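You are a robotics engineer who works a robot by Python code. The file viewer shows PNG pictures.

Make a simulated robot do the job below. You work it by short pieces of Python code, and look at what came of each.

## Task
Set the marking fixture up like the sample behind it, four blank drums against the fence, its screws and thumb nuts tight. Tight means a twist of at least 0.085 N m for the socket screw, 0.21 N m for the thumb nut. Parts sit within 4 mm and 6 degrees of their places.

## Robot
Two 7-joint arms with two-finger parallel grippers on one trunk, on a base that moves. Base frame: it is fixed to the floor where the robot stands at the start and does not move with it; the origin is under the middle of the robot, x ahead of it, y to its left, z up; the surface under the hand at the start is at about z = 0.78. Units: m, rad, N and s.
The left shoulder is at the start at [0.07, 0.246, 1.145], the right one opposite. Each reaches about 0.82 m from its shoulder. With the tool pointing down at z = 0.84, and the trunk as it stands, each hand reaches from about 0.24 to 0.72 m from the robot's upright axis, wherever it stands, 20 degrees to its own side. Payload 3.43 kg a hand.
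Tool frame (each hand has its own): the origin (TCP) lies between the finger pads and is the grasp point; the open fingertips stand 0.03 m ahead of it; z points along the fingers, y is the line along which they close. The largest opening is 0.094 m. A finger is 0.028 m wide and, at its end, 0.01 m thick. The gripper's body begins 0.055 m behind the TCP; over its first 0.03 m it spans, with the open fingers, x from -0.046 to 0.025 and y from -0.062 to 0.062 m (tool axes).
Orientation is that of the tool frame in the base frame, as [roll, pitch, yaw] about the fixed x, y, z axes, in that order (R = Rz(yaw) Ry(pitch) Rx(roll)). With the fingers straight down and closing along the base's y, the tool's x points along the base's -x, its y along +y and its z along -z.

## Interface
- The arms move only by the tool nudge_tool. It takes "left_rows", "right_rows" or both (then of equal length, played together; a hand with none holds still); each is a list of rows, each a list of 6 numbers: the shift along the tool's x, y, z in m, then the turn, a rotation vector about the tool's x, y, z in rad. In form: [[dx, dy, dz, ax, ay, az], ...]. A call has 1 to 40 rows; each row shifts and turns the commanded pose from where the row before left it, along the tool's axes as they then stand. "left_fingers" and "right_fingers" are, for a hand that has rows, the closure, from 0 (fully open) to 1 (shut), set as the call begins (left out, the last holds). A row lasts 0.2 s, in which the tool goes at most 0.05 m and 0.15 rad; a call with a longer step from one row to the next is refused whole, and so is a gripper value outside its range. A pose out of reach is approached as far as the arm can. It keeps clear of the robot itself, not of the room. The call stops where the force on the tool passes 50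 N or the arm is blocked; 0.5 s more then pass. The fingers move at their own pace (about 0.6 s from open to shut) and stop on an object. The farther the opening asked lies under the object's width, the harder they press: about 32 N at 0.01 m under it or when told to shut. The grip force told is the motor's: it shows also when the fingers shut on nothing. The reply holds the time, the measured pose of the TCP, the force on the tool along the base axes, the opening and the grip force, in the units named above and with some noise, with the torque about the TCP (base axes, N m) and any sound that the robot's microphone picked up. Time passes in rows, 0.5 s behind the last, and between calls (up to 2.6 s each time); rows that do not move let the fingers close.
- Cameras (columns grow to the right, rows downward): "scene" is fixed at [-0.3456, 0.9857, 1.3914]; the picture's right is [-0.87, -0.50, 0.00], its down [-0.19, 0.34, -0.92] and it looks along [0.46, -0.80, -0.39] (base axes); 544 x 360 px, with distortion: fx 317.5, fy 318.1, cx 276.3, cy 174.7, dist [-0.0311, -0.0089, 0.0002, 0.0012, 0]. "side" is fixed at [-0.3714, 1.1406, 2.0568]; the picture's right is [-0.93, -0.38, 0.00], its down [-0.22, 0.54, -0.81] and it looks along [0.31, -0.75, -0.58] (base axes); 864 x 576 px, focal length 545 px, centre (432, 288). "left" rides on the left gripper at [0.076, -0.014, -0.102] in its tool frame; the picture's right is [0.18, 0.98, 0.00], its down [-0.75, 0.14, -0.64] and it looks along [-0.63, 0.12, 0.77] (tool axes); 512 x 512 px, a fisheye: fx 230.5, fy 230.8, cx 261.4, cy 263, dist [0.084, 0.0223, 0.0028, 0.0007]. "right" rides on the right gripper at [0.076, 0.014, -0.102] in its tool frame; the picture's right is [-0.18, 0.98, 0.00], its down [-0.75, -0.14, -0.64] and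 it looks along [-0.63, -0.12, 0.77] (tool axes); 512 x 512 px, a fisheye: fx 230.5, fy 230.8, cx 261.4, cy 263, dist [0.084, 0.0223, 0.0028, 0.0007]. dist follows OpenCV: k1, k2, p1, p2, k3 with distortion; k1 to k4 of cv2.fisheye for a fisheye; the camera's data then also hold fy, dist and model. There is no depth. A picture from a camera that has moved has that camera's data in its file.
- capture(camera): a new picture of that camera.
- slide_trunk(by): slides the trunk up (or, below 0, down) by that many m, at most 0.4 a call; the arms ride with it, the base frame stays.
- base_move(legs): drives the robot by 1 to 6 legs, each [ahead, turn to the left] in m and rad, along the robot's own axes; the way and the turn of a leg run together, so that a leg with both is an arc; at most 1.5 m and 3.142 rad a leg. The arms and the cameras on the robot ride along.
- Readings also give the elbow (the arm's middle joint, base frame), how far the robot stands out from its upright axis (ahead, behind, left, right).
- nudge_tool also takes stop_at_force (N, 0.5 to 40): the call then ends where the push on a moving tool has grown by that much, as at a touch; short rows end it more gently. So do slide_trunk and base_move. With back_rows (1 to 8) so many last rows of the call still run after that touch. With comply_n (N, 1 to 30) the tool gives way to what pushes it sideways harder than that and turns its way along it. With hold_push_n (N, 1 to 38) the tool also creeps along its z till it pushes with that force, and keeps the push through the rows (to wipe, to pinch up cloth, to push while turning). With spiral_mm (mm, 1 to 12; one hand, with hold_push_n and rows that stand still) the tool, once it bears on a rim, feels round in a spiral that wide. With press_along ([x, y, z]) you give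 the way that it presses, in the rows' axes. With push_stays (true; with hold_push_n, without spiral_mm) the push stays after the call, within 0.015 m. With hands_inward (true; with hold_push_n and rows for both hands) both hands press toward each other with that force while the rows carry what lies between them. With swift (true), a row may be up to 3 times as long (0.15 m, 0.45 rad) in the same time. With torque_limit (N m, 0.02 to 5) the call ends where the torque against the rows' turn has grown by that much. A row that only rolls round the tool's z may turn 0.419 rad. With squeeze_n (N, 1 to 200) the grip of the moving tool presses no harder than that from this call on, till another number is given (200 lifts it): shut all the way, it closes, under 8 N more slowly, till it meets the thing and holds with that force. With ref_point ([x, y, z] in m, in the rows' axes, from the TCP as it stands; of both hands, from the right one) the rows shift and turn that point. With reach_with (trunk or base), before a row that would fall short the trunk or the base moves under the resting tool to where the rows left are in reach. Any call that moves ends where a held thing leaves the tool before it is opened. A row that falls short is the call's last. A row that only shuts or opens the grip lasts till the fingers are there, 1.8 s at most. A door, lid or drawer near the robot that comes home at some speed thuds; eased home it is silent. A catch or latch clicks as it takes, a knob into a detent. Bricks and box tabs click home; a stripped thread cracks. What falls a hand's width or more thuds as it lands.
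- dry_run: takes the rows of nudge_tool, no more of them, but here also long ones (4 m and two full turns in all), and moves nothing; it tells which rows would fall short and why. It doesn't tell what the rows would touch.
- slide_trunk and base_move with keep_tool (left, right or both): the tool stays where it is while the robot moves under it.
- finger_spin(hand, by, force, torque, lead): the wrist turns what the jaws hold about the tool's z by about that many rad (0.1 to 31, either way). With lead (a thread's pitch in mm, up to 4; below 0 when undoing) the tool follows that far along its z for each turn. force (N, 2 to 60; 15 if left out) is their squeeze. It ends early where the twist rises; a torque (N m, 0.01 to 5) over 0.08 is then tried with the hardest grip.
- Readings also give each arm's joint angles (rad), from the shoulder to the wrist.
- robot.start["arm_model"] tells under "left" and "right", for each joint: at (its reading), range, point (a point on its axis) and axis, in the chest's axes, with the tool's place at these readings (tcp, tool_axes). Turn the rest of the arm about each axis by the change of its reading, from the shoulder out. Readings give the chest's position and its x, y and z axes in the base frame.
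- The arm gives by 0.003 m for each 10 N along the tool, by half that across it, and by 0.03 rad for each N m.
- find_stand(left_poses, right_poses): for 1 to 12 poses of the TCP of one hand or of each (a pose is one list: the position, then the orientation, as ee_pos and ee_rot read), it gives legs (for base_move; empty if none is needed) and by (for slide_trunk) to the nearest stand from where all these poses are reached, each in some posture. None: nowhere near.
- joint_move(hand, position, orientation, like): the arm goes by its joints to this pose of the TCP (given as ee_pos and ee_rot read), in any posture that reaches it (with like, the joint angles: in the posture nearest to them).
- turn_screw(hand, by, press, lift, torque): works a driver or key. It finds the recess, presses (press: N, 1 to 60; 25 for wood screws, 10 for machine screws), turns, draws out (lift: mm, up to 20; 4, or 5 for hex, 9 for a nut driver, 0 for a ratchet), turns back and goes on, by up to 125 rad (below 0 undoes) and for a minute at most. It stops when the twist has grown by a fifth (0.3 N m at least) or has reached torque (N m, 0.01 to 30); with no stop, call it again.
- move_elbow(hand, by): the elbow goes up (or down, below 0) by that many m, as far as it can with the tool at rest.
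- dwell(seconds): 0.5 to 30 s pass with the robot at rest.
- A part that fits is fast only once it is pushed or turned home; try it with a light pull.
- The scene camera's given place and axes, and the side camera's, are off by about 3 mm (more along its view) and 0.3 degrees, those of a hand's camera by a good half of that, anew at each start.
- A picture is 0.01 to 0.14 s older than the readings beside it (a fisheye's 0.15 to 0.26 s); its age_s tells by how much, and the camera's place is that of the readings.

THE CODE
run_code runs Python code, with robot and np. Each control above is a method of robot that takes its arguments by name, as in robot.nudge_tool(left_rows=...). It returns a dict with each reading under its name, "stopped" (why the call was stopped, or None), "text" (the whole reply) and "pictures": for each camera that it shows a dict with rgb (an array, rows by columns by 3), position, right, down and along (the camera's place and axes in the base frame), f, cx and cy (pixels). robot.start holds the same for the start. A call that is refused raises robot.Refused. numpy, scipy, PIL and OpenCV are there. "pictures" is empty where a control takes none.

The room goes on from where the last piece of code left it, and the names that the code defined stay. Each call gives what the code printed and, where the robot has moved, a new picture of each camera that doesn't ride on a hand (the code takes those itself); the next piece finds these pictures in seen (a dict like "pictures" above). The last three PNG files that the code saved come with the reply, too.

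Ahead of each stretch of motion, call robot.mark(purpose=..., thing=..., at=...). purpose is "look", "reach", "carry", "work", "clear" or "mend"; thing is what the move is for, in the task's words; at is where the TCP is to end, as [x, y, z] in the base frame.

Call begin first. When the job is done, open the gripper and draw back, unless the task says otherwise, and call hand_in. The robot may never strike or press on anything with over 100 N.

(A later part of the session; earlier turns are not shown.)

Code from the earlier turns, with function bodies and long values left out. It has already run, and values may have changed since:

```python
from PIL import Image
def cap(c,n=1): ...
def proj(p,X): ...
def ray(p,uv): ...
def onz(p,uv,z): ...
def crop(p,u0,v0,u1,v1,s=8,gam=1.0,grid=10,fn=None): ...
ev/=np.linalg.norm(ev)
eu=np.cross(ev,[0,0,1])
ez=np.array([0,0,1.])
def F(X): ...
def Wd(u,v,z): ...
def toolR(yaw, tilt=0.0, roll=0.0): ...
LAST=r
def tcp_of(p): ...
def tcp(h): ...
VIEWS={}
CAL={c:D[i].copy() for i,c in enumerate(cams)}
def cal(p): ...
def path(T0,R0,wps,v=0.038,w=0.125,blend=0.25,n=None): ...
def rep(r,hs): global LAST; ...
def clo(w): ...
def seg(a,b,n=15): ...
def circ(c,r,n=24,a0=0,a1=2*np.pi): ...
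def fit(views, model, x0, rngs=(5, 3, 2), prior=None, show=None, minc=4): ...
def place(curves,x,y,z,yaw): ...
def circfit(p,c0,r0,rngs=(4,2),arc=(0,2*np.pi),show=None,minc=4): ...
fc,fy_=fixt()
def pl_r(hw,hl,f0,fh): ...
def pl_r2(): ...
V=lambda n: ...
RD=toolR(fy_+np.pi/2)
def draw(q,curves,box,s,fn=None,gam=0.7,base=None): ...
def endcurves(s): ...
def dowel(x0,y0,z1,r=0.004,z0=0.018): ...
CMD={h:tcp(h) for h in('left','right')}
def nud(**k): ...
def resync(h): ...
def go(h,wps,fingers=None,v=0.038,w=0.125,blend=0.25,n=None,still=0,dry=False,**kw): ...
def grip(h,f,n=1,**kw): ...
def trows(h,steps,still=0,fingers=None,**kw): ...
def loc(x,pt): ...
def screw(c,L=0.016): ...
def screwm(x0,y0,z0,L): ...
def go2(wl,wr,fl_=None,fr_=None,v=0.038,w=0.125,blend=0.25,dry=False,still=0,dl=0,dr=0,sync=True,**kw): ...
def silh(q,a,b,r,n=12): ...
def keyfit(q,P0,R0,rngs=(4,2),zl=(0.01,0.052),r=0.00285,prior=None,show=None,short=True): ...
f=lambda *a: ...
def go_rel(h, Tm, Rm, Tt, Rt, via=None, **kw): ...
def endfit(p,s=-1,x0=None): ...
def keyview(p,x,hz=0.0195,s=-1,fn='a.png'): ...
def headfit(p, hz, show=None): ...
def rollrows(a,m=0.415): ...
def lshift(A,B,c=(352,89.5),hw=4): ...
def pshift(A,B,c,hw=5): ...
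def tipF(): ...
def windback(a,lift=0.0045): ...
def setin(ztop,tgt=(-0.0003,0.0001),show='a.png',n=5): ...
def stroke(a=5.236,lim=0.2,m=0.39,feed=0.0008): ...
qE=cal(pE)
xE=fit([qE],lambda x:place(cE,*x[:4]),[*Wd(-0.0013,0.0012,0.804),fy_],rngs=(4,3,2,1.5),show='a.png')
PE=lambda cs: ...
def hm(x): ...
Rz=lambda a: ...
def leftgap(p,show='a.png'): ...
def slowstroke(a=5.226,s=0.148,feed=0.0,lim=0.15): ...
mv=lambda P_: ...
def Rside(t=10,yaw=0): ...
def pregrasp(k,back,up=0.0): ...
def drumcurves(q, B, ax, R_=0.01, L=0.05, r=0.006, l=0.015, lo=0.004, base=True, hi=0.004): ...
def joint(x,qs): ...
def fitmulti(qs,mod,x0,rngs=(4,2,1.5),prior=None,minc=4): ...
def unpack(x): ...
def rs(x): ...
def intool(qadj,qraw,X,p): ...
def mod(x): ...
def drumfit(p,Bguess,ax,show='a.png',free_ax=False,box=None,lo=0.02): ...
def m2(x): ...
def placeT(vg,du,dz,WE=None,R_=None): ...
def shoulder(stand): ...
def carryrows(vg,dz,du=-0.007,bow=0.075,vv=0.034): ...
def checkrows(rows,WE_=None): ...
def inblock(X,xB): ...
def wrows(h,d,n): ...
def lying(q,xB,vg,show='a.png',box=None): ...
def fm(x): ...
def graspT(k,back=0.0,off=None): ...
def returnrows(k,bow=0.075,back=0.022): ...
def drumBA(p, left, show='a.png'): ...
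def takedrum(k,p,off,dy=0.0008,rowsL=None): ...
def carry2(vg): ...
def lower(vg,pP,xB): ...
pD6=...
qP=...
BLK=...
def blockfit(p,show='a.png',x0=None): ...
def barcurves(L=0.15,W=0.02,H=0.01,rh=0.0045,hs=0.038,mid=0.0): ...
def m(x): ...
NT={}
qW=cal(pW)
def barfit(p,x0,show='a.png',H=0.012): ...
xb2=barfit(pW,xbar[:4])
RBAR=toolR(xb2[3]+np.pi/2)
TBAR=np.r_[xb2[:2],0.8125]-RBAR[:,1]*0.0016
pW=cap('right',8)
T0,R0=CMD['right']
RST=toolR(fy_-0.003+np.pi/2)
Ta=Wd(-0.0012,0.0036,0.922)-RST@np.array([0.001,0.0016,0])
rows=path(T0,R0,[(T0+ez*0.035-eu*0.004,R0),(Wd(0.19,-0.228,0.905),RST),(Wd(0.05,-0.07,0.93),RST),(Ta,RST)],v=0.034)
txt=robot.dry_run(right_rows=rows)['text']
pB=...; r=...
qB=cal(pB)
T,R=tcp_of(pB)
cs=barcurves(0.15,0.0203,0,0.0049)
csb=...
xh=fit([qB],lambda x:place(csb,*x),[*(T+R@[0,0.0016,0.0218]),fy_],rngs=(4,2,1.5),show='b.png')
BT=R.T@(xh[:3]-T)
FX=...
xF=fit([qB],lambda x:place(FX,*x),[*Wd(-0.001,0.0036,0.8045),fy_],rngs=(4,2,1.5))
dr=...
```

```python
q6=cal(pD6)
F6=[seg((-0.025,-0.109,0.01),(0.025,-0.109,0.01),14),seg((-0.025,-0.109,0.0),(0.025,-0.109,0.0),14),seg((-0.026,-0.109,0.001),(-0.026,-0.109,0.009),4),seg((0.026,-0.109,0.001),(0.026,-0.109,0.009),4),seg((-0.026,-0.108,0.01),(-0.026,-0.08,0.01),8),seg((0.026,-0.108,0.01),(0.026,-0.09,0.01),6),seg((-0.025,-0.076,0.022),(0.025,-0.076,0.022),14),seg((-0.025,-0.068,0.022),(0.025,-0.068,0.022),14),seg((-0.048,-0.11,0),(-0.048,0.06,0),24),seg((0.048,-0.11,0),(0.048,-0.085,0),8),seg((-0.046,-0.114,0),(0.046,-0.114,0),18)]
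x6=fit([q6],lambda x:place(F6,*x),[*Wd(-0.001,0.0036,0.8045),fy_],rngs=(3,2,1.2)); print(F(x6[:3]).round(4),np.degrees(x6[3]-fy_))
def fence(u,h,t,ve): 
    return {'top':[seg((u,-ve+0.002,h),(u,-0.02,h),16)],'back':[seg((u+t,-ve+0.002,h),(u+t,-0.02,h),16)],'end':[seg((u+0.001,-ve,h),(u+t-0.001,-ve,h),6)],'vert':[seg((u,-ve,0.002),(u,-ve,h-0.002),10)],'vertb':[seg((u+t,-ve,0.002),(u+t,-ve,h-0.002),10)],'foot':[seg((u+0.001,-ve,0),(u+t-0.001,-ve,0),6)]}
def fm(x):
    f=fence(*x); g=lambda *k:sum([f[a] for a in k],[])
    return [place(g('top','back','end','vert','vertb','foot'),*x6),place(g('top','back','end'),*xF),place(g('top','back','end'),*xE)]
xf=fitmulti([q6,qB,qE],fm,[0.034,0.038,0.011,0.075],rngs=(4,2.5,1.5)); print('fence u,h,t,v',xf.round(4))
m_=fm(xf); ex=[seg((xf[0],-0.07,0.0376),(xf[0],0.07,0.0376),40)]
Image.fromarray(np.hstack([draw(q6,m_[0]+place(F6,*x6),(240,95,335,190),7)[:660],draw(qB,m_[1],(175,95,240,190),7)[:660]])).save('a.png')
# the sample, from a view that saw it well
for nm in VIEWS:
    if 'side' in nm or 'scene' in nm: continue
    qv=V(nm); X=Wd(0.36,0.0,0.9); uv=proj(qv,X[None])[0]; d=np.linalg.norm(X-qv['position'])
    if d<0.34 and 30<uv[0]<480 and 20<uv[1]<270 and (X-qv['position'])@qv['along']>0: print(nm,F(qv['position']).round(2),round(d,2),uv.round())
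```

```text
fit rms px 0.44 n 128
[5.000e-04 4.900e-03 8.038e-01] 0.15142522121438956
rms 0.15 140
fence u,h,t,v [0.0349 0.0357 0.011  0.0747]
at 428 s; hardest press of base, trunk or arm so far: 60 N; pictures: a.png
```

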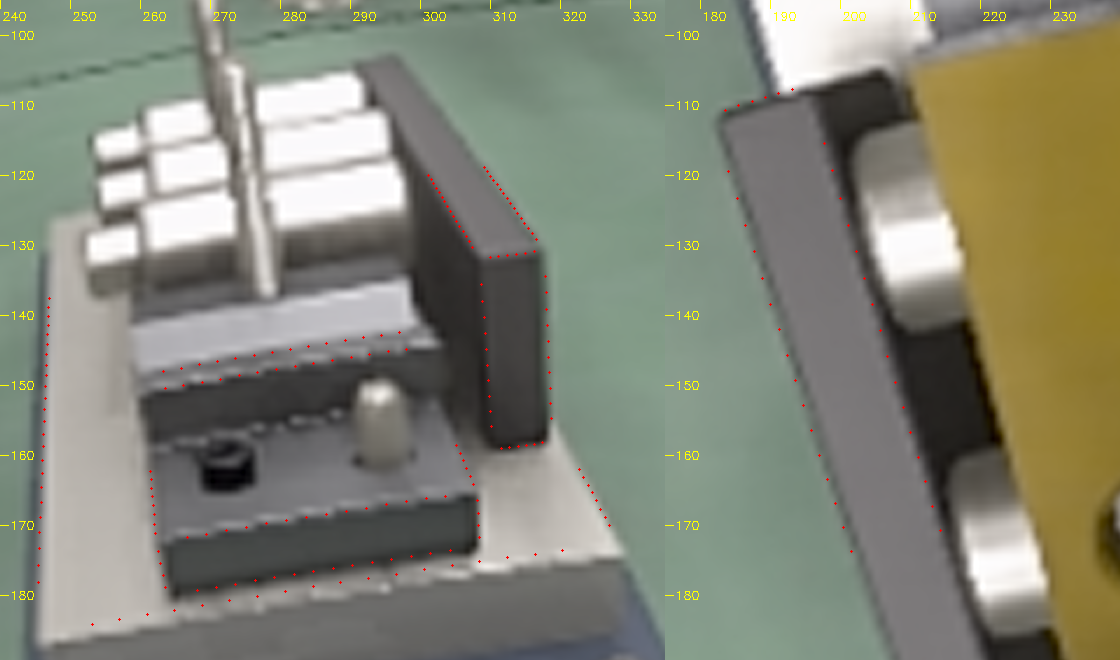

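```python
xP4=fit([qP],lambda x:place(BLK,*x),[*Wd(-0.0011,0.0041,0.8045),fy_],rngs=(2,1.5,1.2))
def studm(x):
    def st(q,xb,v,top,lo,hi):
        a=xb[:3]+Rz(xb[3])@np.array([x[0],v*x[1]+x[4],lo]); b=xb[:3]+Rz(xb[3])@np.array([x[0],v*x[1]+x[4],hi]); c=silh(q,a,b,x[3],12)
        if top: c+=place([circ((x[0],v*x[1]+x[4],x[2]-0.0005),x[3]-0.0003,14)],*xb)
        return c
    return [st(qP,xP4,1,True,0.04,0.064),st(qE,xE,-1,True,0.06,0.064)[2:],st(q6,x6,-1,False,0.024,0.04)]
xs=fitmulti([qP,qE,q6],studm,[0,0.038,0.068,0.004,0],rngs=(3,2,1.5),prior=[.005,.0005,.003,.001,.002]); print('stud u, half pitch, top, r, dv',xs.round(4))
m_=studm(xs); ims=[]
for q_,cs in zip([qP,qE,q6],m_):
    c=np.vstack([proj(q_,X) for X,_ in cs]).mean(0); ims.append(draw(q_,cs,(c[0]-20,c[1]-25,c[0]+20,c[1]+25),10)[:498,:398])
Image.fromarray(np.hstack(ims)).save('a.png')
```

```text
fit rms px 0.44 n 156
rms 0.31 80
stud u, half pitch, top, r, dv [0.0005 0.0387 0.0688 0.0033 0.0005]
at 428 s; hardest press of base, trunk or arm so far: 60 N; pictures: a.png
```

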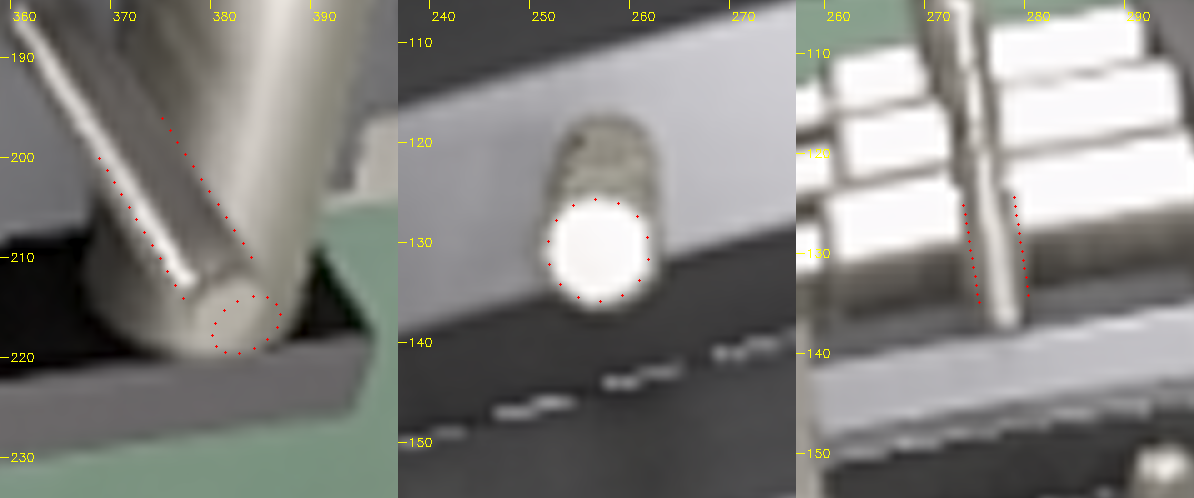

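```python
def barcheck(show='a.png'):
    global xF,xh,pB,T,R
    pB=cap('right',10); q=cal(pB); T,R=tcp_of(pB)
    xh=fit([q],lambda x:place(csb,*x),[*(T+R@BT),fy_],rngs=(3,2,1.5)); xF=fit([q],lambda x:place(FX,*x),xF,rngs=(4,2,1.5))
    c=inblock(xh[:3],xF); print('block',F(xF[:3]).round(4),'bar in tool',(R.T@(xh[:3]-T)).round(4),'bar centre in block',c.round(4),'yaw diff',np.degrees(xh[3]-xF[3]).round(2))
    draw(q,place(FX+[circ((0,-0.038,0.068),0.0035,14)],*xF)+place(csb,*xh),(175,40,320,200),6,show); return c
CMD['right']=(T,CMD['right'][1]); Rn=Rz(np.radians(0.5))@R; Rn=toolR(np.arctan2(-Rn[1,0],-Rn[0,0]))
cw=xh[:3]+Rz(xF[3])@np.array([-0.0016,-0.0018,-0.0145])
r=go('right',[(cw-Rn@BT,Rn)],v=0.012,still=3); c=barcheck()
```

```text
t=429.5 stopped=None
 right F=[8.000e-04 3.600e-03 9.063e-01] z=[ 0.004  0.002 -1.   ] x=[ 0.001 -1.    -0.002] f=[ 0.6 -0.1 -0.7] tq=[-0.02, -0.03, -0.02] w=0.0192 grip=31.9 q=[1.194, 0.908, 1.785, 2.288, -1.122, -2.035, 1.012]
  >> right joints allow a turn about the tool's z of: [2.094, -4.363]
  >> hardest press of base, trunk or arm so far: 60 N
  >> stops so far: 1
  err right [0.1 0.9 1.3] [ 3.7 -1.8  2.1]
fit rms px 0.29 n 74
fit rms px 0.19 n 126
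block [-0.0011  0.0019  0.8029] bar in tool [0.0017 0.0019 0.0188] bar centre in block [-0.0001  0.0001  0.0846] yaw diff 0.0
at 430 s; hardest press of base, trunk or arm so far: 60 N; pictures: scene, side, a.png
```

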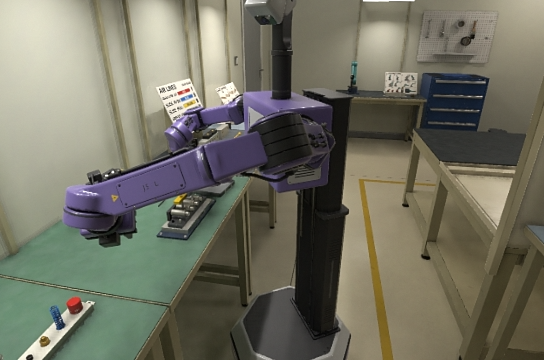

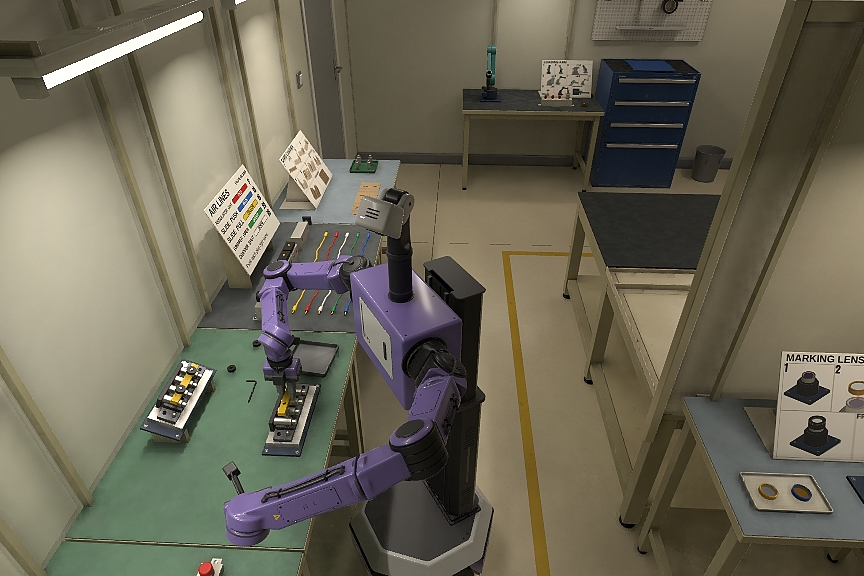

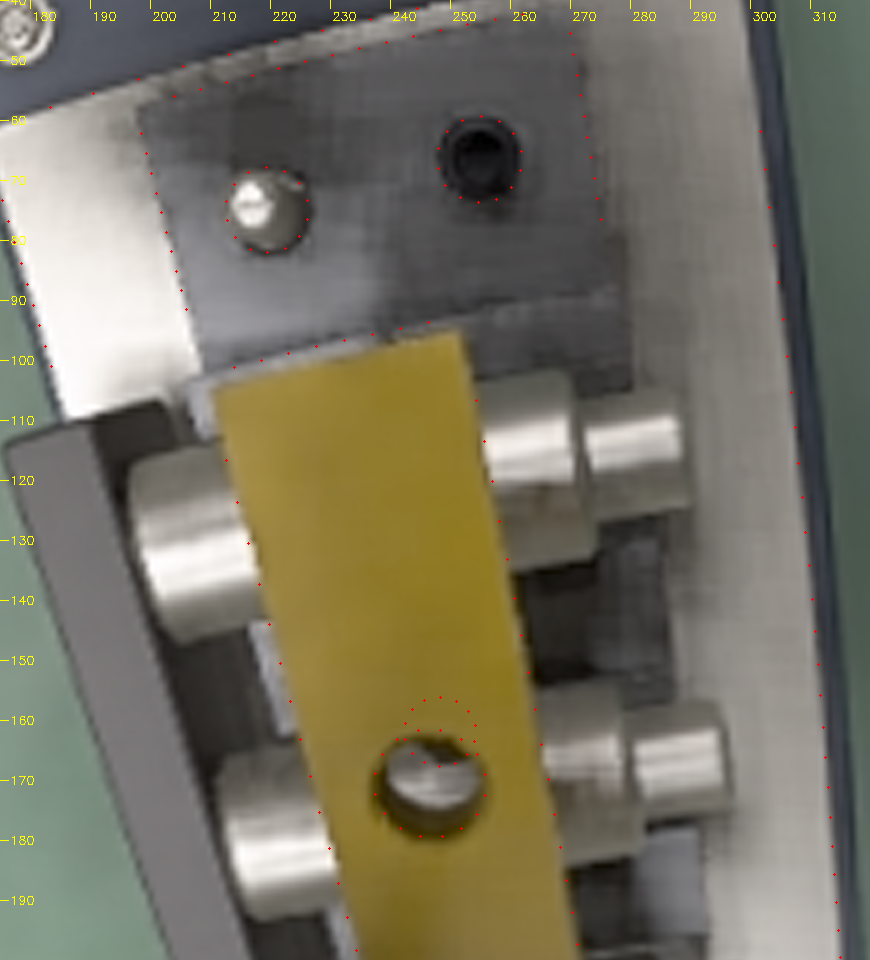

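```python
r=nud(right_rows=wrows('right',-eu*0.0004-ev*0.0006-ez*0.002,1)+wrows('right',-ez*0.038,8)+[[0.]*6]*2,stop_at_force=4); c=barcheck()
```

```text
t=432.0 stopped=stopped in row 10 (right hand): the force on the tool changed by as much as was asked; the commanded pose now lies on the row's line, as far along as the tool got
 right F=[-0.0012  0.0024  0.8749] z=[ 0.004  0.001 -1.   ] x=[ 0.002 -1.    -0.001] f=[ 0.8 -0.3  1.3] tq=[-0.03, 0.0, 0.02] w=0.0192 grip=31.9 q=[1.117, 0.904, 1.763, 2.269, -1.244, -1.977, 0.967]
  >> right joints allow a turn about the tool's z of: [2.094, -4.363]
  >> hardest press of base, trunk or arm so far: 60 N
  >> stops so far: 1
  >> stopped in row 10 (right hand): the force on the tool changed by as much as was asked; the commanded pose now lies on the row's line, as far along as the tool got
  err right [-1.6 -0.1  9.4] [ 3.7 -0.3  0.1]
fit rms px 0.43 n 73
fit rms px 0.29 n 126
block [-0.0021  0.001   0.8042] bar in tool [0.0006 0.0019 0.0193] bar centre in block [-0.001   0.0008  0.0513] yaw diff 0.05
at 432 s; hardest press of base, trunk or arm so far: 60 N; pictures: scene, side, a.png
```

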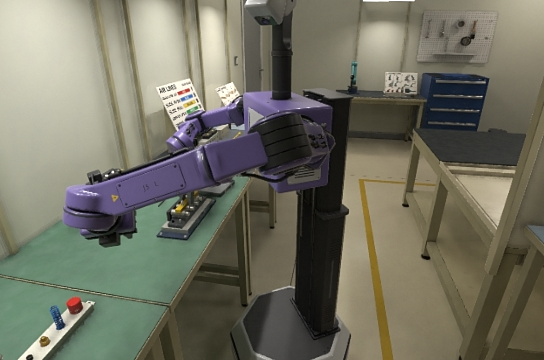

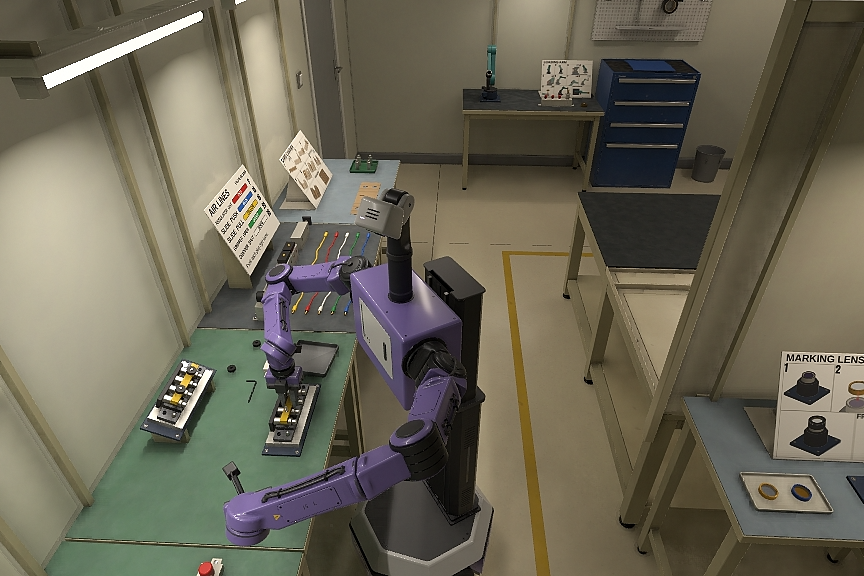

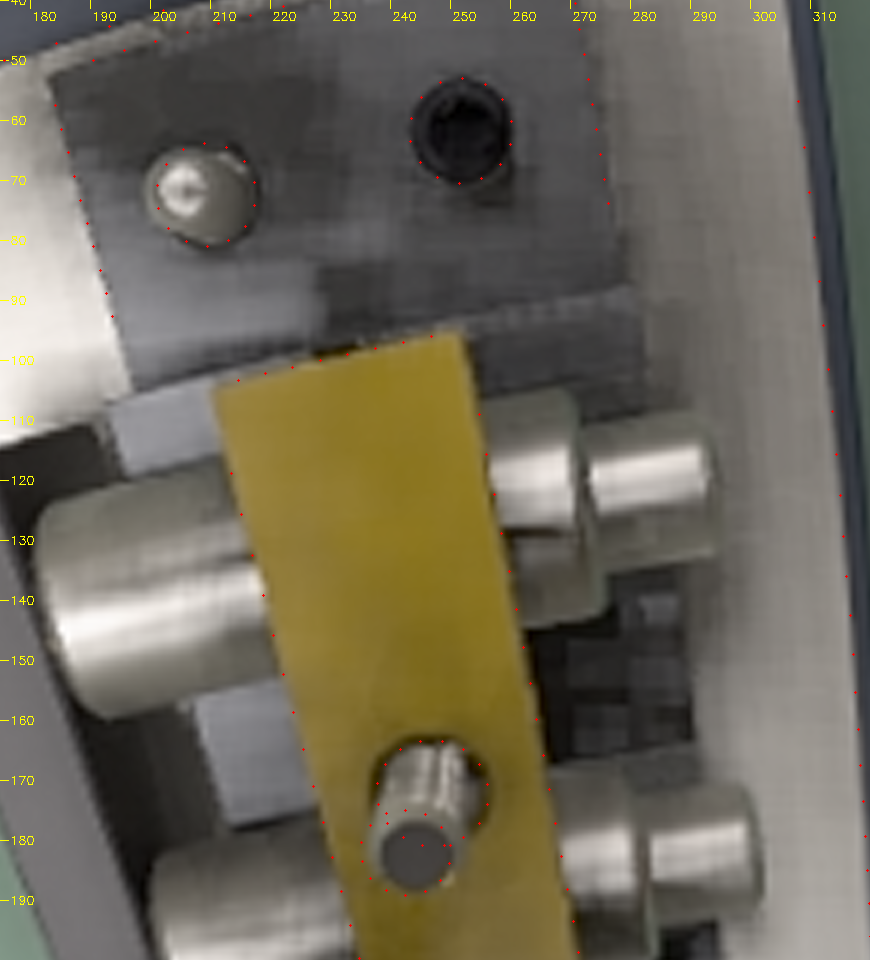

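```python
import inspect
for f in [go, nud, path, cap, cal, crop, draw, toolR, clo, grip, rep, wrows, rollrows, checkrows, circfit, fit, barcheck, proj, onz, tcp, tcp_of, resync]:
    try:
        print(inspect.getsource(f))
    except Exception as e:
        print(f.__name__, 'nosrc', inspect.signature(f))
print(NT)
```

```text
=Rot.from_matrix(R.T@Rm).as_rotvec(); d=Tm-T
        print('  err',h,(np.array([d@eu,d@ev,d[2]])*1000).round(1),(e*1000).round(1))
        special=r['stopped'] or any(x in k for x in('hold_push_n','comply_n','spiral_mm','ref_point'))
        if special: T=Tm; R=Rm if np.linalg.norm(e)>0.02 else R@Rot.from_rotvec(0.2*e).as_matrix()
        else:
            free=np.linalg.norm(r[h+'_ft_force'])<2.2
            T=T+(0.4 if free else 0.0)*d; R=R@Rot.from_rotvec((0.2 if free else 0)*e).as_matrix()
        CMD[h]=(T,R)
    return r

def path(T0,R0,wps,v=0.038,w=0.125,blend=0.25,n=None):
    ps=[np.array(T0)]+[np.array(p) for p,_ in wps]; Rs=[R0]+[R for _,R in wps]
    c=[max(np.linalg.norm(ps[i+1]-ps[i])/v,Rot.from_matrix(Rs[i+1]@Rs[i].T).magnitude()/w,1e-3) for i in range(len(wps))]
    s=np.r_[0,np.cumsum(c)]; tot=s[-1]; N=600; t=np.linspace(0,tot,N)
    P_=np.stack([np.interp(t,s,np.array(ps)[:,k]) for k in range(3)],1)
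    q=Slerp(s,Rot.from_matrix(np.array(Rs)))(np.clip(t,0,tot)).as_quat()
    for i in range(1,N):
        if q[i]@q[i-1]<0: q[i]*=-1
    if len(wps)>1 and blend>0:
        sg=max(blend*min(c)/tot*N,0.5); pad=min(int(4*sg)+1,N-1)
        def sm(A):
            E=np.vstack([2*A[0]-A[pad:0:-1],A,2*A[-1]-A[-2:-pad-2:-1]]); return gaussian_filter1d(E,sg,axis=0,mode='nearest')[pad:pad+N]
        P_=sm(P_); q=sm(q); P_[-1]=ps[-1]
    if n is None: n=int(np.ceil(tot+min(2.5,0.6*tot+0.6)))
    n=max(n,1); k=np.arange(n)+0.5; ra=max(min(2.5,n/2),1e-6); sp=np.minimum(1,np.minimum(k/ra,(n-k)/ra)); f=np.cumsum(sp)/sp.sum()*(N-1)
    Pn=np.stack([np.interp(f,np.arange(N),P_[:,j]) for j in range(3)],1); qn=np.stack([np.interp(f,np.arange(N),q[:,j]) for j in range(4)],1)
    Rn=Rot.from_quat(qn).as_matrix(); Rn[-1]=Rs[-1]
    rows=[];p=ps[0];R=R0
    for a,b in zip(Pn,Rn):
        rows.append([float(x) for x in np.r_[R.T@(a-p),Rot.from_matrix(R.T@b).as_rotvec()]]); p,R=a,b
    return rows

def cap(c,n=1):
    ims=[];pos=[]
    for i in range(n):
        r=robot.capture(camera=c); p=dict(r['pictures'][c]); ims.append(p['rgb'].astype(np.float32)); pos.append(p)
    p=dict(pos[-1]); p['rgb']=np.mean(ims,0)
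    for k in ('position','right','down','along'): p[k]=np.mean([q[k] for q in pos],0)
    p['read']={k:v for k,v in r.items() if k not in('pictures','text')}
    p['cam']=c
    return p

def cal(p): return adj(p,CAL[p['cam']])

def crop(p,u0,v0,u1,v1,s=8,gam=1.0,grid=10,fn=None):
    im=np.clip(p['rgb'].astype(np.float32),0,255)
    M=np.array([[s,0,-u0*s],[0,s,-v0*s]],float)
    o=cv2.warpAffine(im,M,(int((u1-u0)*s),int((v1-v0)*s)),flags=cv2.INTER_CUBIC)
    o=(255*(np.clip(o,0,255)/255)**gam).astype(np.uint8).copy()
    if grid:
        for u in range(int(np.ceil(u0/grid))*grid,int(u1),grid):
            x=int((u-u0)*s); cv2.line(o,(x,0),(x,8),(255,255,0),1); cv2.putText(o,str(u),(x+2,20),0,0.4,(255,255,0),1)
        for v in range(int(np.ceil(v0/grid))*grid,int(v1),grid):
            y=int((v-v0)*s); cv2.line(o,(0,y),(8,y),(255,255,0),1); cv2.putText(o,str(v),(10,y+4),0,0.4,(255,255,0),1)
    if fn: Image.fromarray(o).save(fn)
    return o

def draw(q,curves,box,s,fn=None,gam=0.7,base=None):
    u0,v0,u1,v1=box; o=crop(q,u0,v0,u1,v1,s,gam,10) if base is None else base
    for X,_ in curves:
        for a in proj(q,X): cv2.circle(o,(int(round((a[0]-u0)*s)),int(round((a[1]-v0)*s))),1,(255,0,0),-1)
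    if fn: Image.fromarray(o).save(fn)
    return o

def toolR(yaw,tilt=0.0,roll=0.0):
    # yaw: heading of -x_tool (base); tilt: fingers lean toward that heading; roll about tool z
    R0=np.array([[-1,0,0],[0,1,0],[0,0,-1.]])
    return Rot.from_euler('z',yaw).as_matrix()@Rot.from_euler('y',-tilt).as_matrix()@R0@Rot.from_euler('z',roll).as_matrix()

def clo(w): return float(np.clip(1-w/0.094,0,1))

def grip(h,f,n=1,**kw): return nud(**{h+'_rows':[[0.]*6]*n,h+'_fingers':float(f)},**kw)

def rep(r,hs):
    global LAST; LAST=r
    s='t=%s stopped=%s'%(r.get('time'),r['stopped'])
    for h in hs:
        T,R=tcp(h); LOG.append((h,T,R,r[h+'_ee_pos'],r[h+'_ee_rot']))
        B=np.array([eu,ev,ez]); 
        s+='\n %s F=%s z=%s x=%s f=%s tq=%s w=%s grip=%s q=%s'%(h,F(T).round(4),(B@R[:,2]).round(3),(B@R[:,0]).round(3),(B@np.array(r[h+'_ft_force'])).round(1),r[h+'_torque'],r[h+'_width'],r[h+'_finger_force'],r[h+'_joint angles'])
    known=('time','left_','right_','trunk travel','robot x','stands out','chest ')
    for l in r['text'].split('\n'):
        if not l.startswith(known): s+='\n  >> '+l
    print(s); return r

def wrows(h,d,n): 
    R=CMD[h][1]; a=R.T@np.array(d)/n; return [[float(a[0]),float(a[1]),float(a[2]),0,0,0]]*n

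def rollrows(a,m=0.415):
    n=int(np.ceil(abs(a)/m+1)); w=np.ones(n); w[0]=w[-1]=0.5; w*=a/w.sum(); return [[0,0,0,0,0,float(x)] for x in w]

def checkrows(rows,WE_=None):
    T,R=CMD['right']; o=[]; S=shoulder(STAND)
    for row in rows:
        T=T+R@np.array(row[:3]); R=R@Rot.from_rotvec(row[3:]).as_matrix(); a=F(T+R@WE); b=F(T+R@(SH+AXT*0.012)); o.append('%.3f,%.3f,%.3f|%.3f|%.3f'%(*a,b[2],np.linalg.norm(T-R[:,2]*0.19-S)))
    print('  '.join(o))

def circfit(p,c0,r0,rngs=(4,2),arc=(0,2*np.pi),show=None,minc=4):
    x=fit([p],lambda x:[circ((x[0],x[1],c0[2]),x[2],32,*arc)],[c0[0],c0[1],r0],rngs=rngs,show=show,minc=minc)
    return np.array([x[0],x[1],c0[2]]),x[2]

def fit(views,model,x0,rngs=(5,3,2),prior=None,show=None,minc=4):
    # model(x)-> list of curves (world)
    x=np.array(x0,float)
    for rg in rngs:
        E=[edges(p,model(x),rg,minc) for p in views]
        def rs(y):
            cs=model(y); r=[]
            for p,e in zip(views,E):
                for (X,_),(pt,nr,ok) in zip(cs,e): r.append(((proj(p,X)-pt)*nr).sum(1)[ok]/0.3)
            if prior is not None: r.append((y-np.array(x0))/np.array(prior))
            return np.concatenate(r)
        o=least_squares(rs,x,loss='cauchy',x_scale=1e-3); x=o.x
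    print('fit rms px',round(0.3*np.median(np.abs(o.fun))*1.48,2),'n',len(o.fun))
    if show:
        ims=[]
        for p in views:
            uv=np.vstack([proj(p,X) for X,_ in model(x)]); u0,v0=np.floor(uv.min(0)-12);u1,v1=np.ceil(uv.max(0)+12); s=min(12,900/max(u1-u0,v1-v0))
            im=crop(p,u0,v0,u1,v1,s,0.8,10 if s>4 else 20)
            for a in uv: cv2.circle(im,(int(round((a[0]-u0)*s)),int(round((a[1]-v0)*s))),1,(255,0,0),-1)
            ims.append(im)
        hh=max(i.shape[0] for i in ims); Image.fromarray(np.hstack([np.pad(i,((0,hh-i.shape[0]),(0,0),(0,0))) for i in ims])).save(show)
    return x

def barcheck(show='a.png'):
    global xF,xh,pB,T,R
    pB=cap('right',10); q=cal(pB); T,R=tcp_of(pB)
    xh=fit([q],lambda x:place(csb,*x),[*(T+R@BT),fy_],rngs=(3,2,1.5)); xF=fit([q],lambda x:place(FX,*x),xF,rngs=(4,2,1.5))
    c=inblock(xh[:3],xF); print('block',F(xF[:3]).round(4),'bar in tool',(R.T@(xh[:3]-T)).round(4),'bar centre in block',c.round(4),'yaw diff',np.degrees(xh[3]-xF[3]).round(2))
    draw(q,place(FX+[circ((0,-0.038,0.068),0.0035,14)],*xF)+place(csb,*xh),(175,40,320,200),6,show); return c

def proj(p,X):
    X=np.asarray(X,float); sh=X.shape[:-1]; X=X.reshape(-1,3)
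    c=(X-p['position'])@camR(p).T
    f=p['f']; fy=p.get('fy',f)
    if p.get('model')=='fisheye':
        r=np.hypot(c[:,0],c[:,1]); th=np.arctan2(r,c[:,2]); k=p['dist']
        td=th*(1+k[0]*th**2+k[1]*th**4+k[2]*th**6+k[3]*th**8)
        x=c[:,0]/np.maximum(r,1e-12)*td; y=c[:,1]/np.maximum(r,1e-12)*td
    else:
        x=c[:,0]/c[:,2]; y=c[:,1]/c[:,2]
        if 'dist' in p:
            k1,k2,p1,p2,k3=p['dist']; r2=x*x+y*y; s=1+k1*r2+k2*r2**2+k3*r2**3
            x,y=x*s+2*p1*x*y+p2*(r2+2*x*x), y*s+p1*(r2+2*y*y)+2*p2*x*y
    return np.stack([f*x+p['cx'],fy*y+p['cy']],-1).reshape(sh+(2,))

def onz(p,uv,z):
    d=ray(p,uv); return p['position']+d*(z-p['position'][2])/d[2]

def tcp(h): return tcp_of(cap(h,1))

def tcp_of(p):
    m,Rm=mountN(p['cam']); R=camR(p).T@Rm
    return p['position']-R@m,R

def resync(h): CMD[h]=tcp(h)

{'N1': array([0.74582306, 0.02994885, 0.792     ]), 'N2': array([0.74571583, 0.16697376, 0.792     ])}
at 432 s; hardest press of base, trunk or arm so far: 60 N; pictures: none, as the robot has not moved
```

```python
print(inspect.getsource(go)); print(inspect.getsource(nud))
c=barcheck('a.png')
pS=cap('side',8); pC=cap('scene',8)
Image.fromarray(np.clip(pB['rgb'],0,255).astype(np.uint8)).resize((1024,1024),Image.BICUBIC).save('b.png')
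for p in (pS,pC): print(proj(cal(p),Wd([0,0,0.85])))
ims=[]
for p in (pS,pC):
    u,v=proj(cal(p),Wd([0.05,-0.05,0.83])); ims.append(crop(p,int(u)-70,int(v)-60,int(u)+70,int(v)+50,6,0.8,20))
Image.fromarray(np.hstack(ims)).save('c.png')
r=robot.capture(camera='right'); print(r['text'])
print(F(CMD['right'][0]),RD.round(3),CMD['right'][1].round(3),fy_)
```

```text
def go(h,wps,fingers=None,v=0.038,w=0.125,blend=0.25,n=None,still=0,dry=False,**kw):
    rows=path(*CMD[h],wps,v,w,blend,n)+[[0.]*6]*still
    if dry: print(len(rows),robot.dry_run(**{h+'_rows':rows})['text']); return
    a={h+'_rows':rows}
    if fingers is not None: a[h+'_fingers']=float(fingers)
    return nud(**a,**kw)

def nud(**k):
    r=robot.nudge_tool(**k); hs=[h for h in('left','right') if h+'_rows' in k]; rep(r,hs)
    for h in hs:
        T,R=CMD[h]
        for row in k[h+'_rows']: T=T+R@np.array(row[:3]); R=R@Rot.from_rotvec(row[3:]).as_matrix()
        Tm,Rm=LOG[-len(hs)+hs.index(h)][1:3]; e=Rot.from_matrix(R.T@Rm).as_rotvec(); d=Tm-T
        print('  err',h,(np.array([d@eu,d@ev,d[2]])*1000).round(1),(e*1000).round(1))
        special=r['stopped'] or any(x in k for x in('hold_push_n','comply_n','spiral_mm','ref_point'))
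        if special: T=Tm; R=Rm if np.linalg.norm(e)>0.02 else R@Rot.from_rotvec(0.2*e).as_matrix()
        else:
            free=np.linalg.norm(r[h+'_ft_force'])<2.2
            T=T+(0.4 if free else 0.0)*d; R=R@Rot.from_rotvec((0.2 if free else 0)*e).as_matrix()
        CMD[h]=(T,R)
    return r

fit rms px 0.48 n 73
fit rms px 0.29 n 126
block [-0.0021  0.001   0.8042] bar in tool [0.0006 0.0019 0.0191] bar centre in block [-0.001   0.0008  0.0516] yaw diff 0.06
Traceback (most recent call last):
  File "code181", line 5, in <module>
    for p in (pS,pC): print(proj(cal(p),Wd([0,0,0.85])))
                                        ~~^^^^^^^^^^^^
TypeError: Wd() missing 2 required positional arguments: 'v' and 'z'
at 432 s; hardest press of base, trunk or arm so far: 60 N; pictures: a.png, b.png
```

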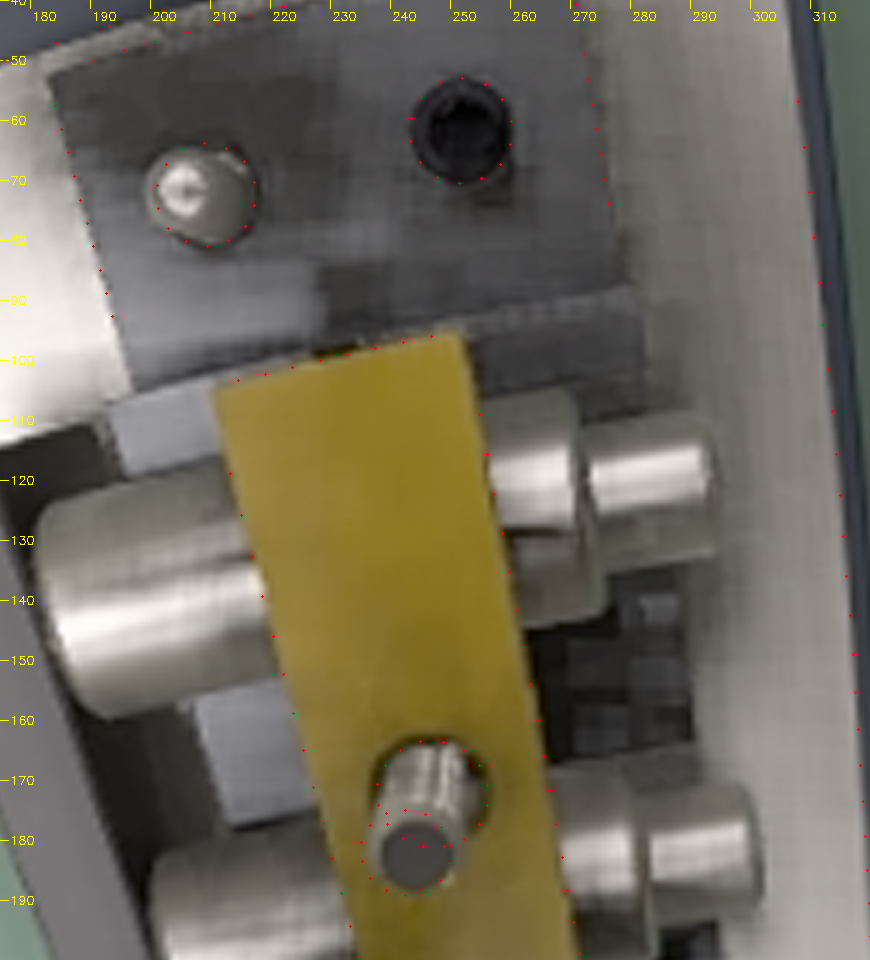

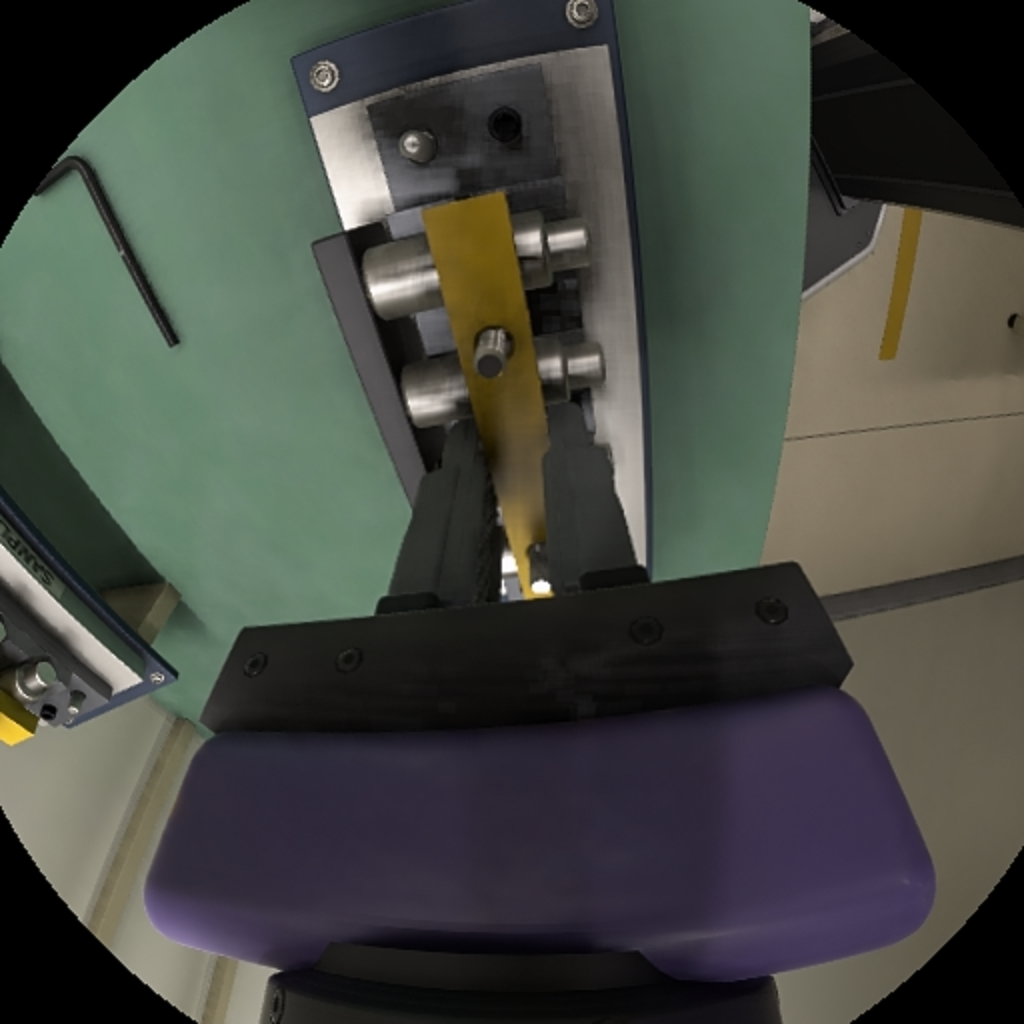

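```python
ims=[]
for p in (pS,pC):
    u,v=proj(cal(p) if p['cam'] in CAL else p,Wd(0.05,-0.05,0.83)); ims.append(crop(p,int(u)-70,int(v)-60,int(u)+70,int(v)+50,6,0.8,20))
Image.fromarray(np.hstack(ims)).save('c.png')
Image.fromarray(np.clip(pS['rgb'],0,255).astype(np.uint8)).save('a.png')
r=robot.capture(camera='right'); print(r['text'])
print(F(CMD['right'][0]),RD.round(3),CMD['right'][1].round(3),fy_)
q=cal(pB)
for z in (0.068,0.070,0.072,0.074,0.076):
    c,rr=circfit(q,onz(q,np.array([244.3,182.5]),xF[2]+z),0.0032,rngs=(2,1.5)); print(z,inblock(c,xF).round(4),rr)
pL=cap('left',8); Image.fromarray(np.clip(pL['rgb'],0,255).astype(np.uint8)).resize((1024,1024),Image.BICUBIC).save('b.png')
```

```text
taken
[-0.00124922  0.0023766   0.87491361] [[ 0.329 -0.944  0.   ]
 [-0.944 -0.329  0.   ]
 [ 0.     0.    -1.   ]] [[ 0.331 -0.944  0.001]
 [-0.944 -0.331  0.001]
 [-0.    -0.001 -1.   ]] 0.3357277949915951
fit rms px 0.16 n 32
0.068 [-0.0008 -0.0376  0.068 ] 0.0028809238622679724
fit rms px 0.16 n 32
0.07 [-0.001  -0.0383  0.07  ] 0.00282680286637367
fit rms px 0.17 n 32
0.072 [-0.0014 -0.039   0.072 ] 0.0027720737328409324
fit rms px 0.17 n 32
0.074 [-0.0017 -0.0397  0.074 ] 0.0027171731494800054
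fit rms px 0.18 n 32
0.076 [-0.0019 -0.0404  0.076 ] 0.0026627769293072236
at 432 s; hardest press of base, trunk or arm so far: 60 N; pictures: c.png, a.png, b.png
```

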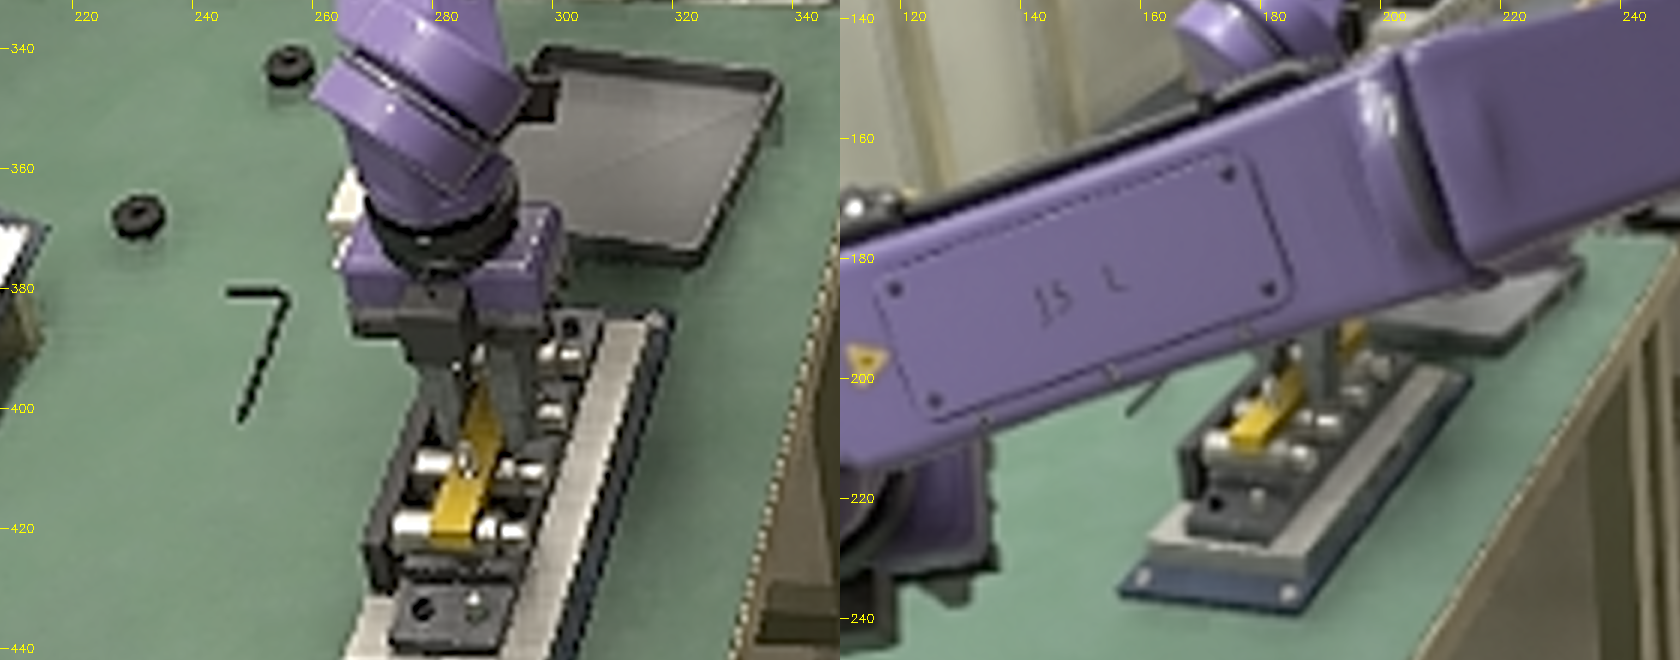

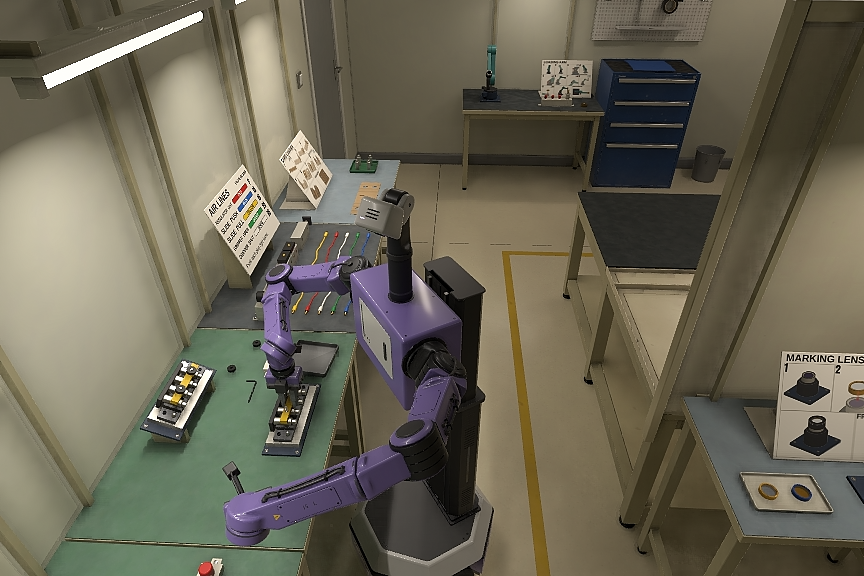

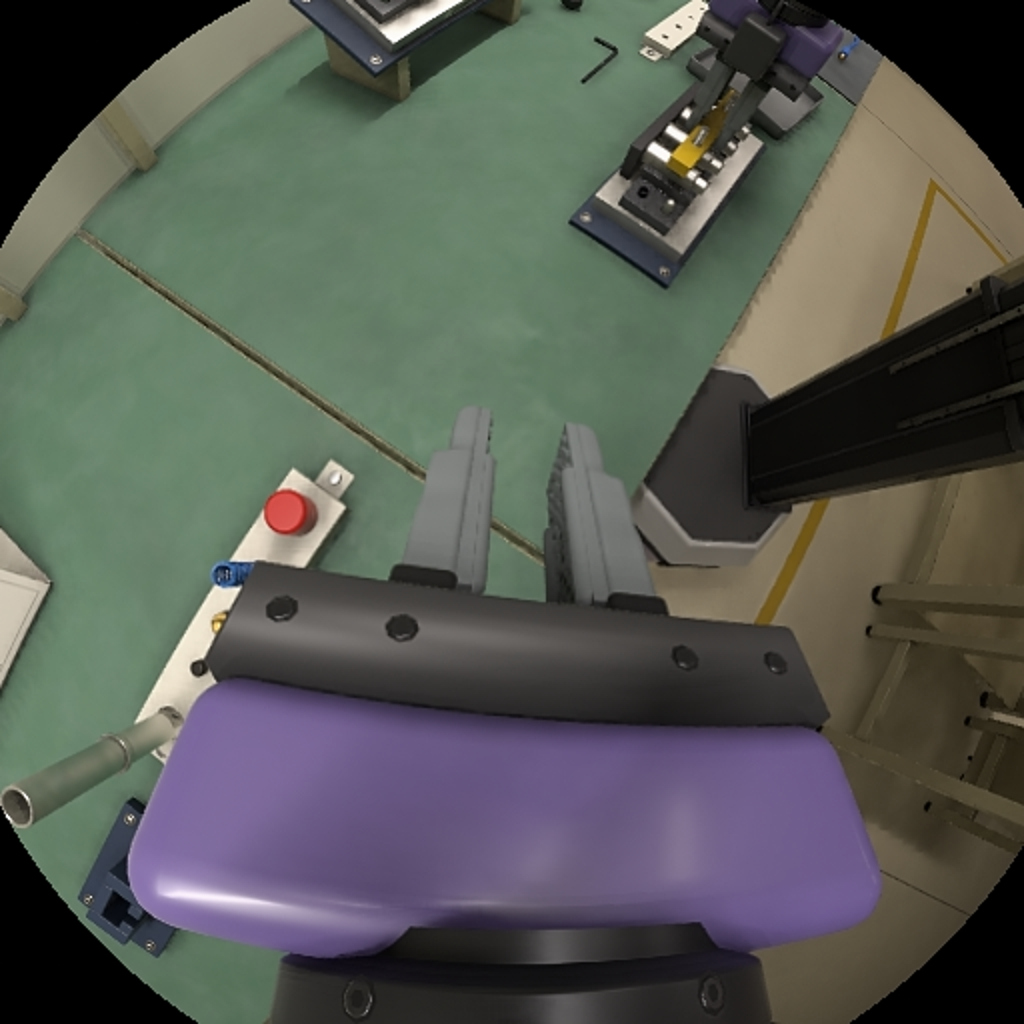

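```python
import sys
def tri(obs):
    A=np.zeros((3,3));b=np.zeros(3)
    for p,uv in obs:
        d=ray(p,np.array(uv,float)); d/=np.linalg.norm(d); M=np.eye(3)-np.outer(d,d); A+=M; b+=M@p['position']
    return np.linalg.solve(A,b)
qS=cal(pS) if 'side' in CAL else pS
a=crop(pS,135,345,255,450,8,0.8,10); b=crop(pB,0,235,110,375,6,0.8,10)
hh=max(a.shape[0],b.shape[0]); Image.fromarray(np.hstack([np.pad(i,((0,hh-i.shape[0]),(0,0),(0,0))) for i in (a,b)])).save('a.png')
for n in NT: print(n,F(NT[n]),proj(qS,NT[n]))
print(LAST['right_joint angles'])
N2=NT['N2']; T0=CMD['right'][0]
go('right',[(T0+0.045*ez,RD),(N2+0.03*ev-0.04*eu+0.135*ez,RD),(N2+0.012*ev+0.085*ez,RD)],dry=True)
```

```text
N1 [ 0.21215422 -0.31814709  0.792     ] [256.2929424  342.62374352]
N2 [ 0.2570761  -0.18869493  0.792     ] [230.79895303 367.84627504]
[1.117, 0.904, 1.763, 2.269, -1.244, -1.977, 0.967]
13 every row is in reach
at 432 s; hardest press of base, trunk or arm so far: 60 N; pictures: scene, side, a.png
```

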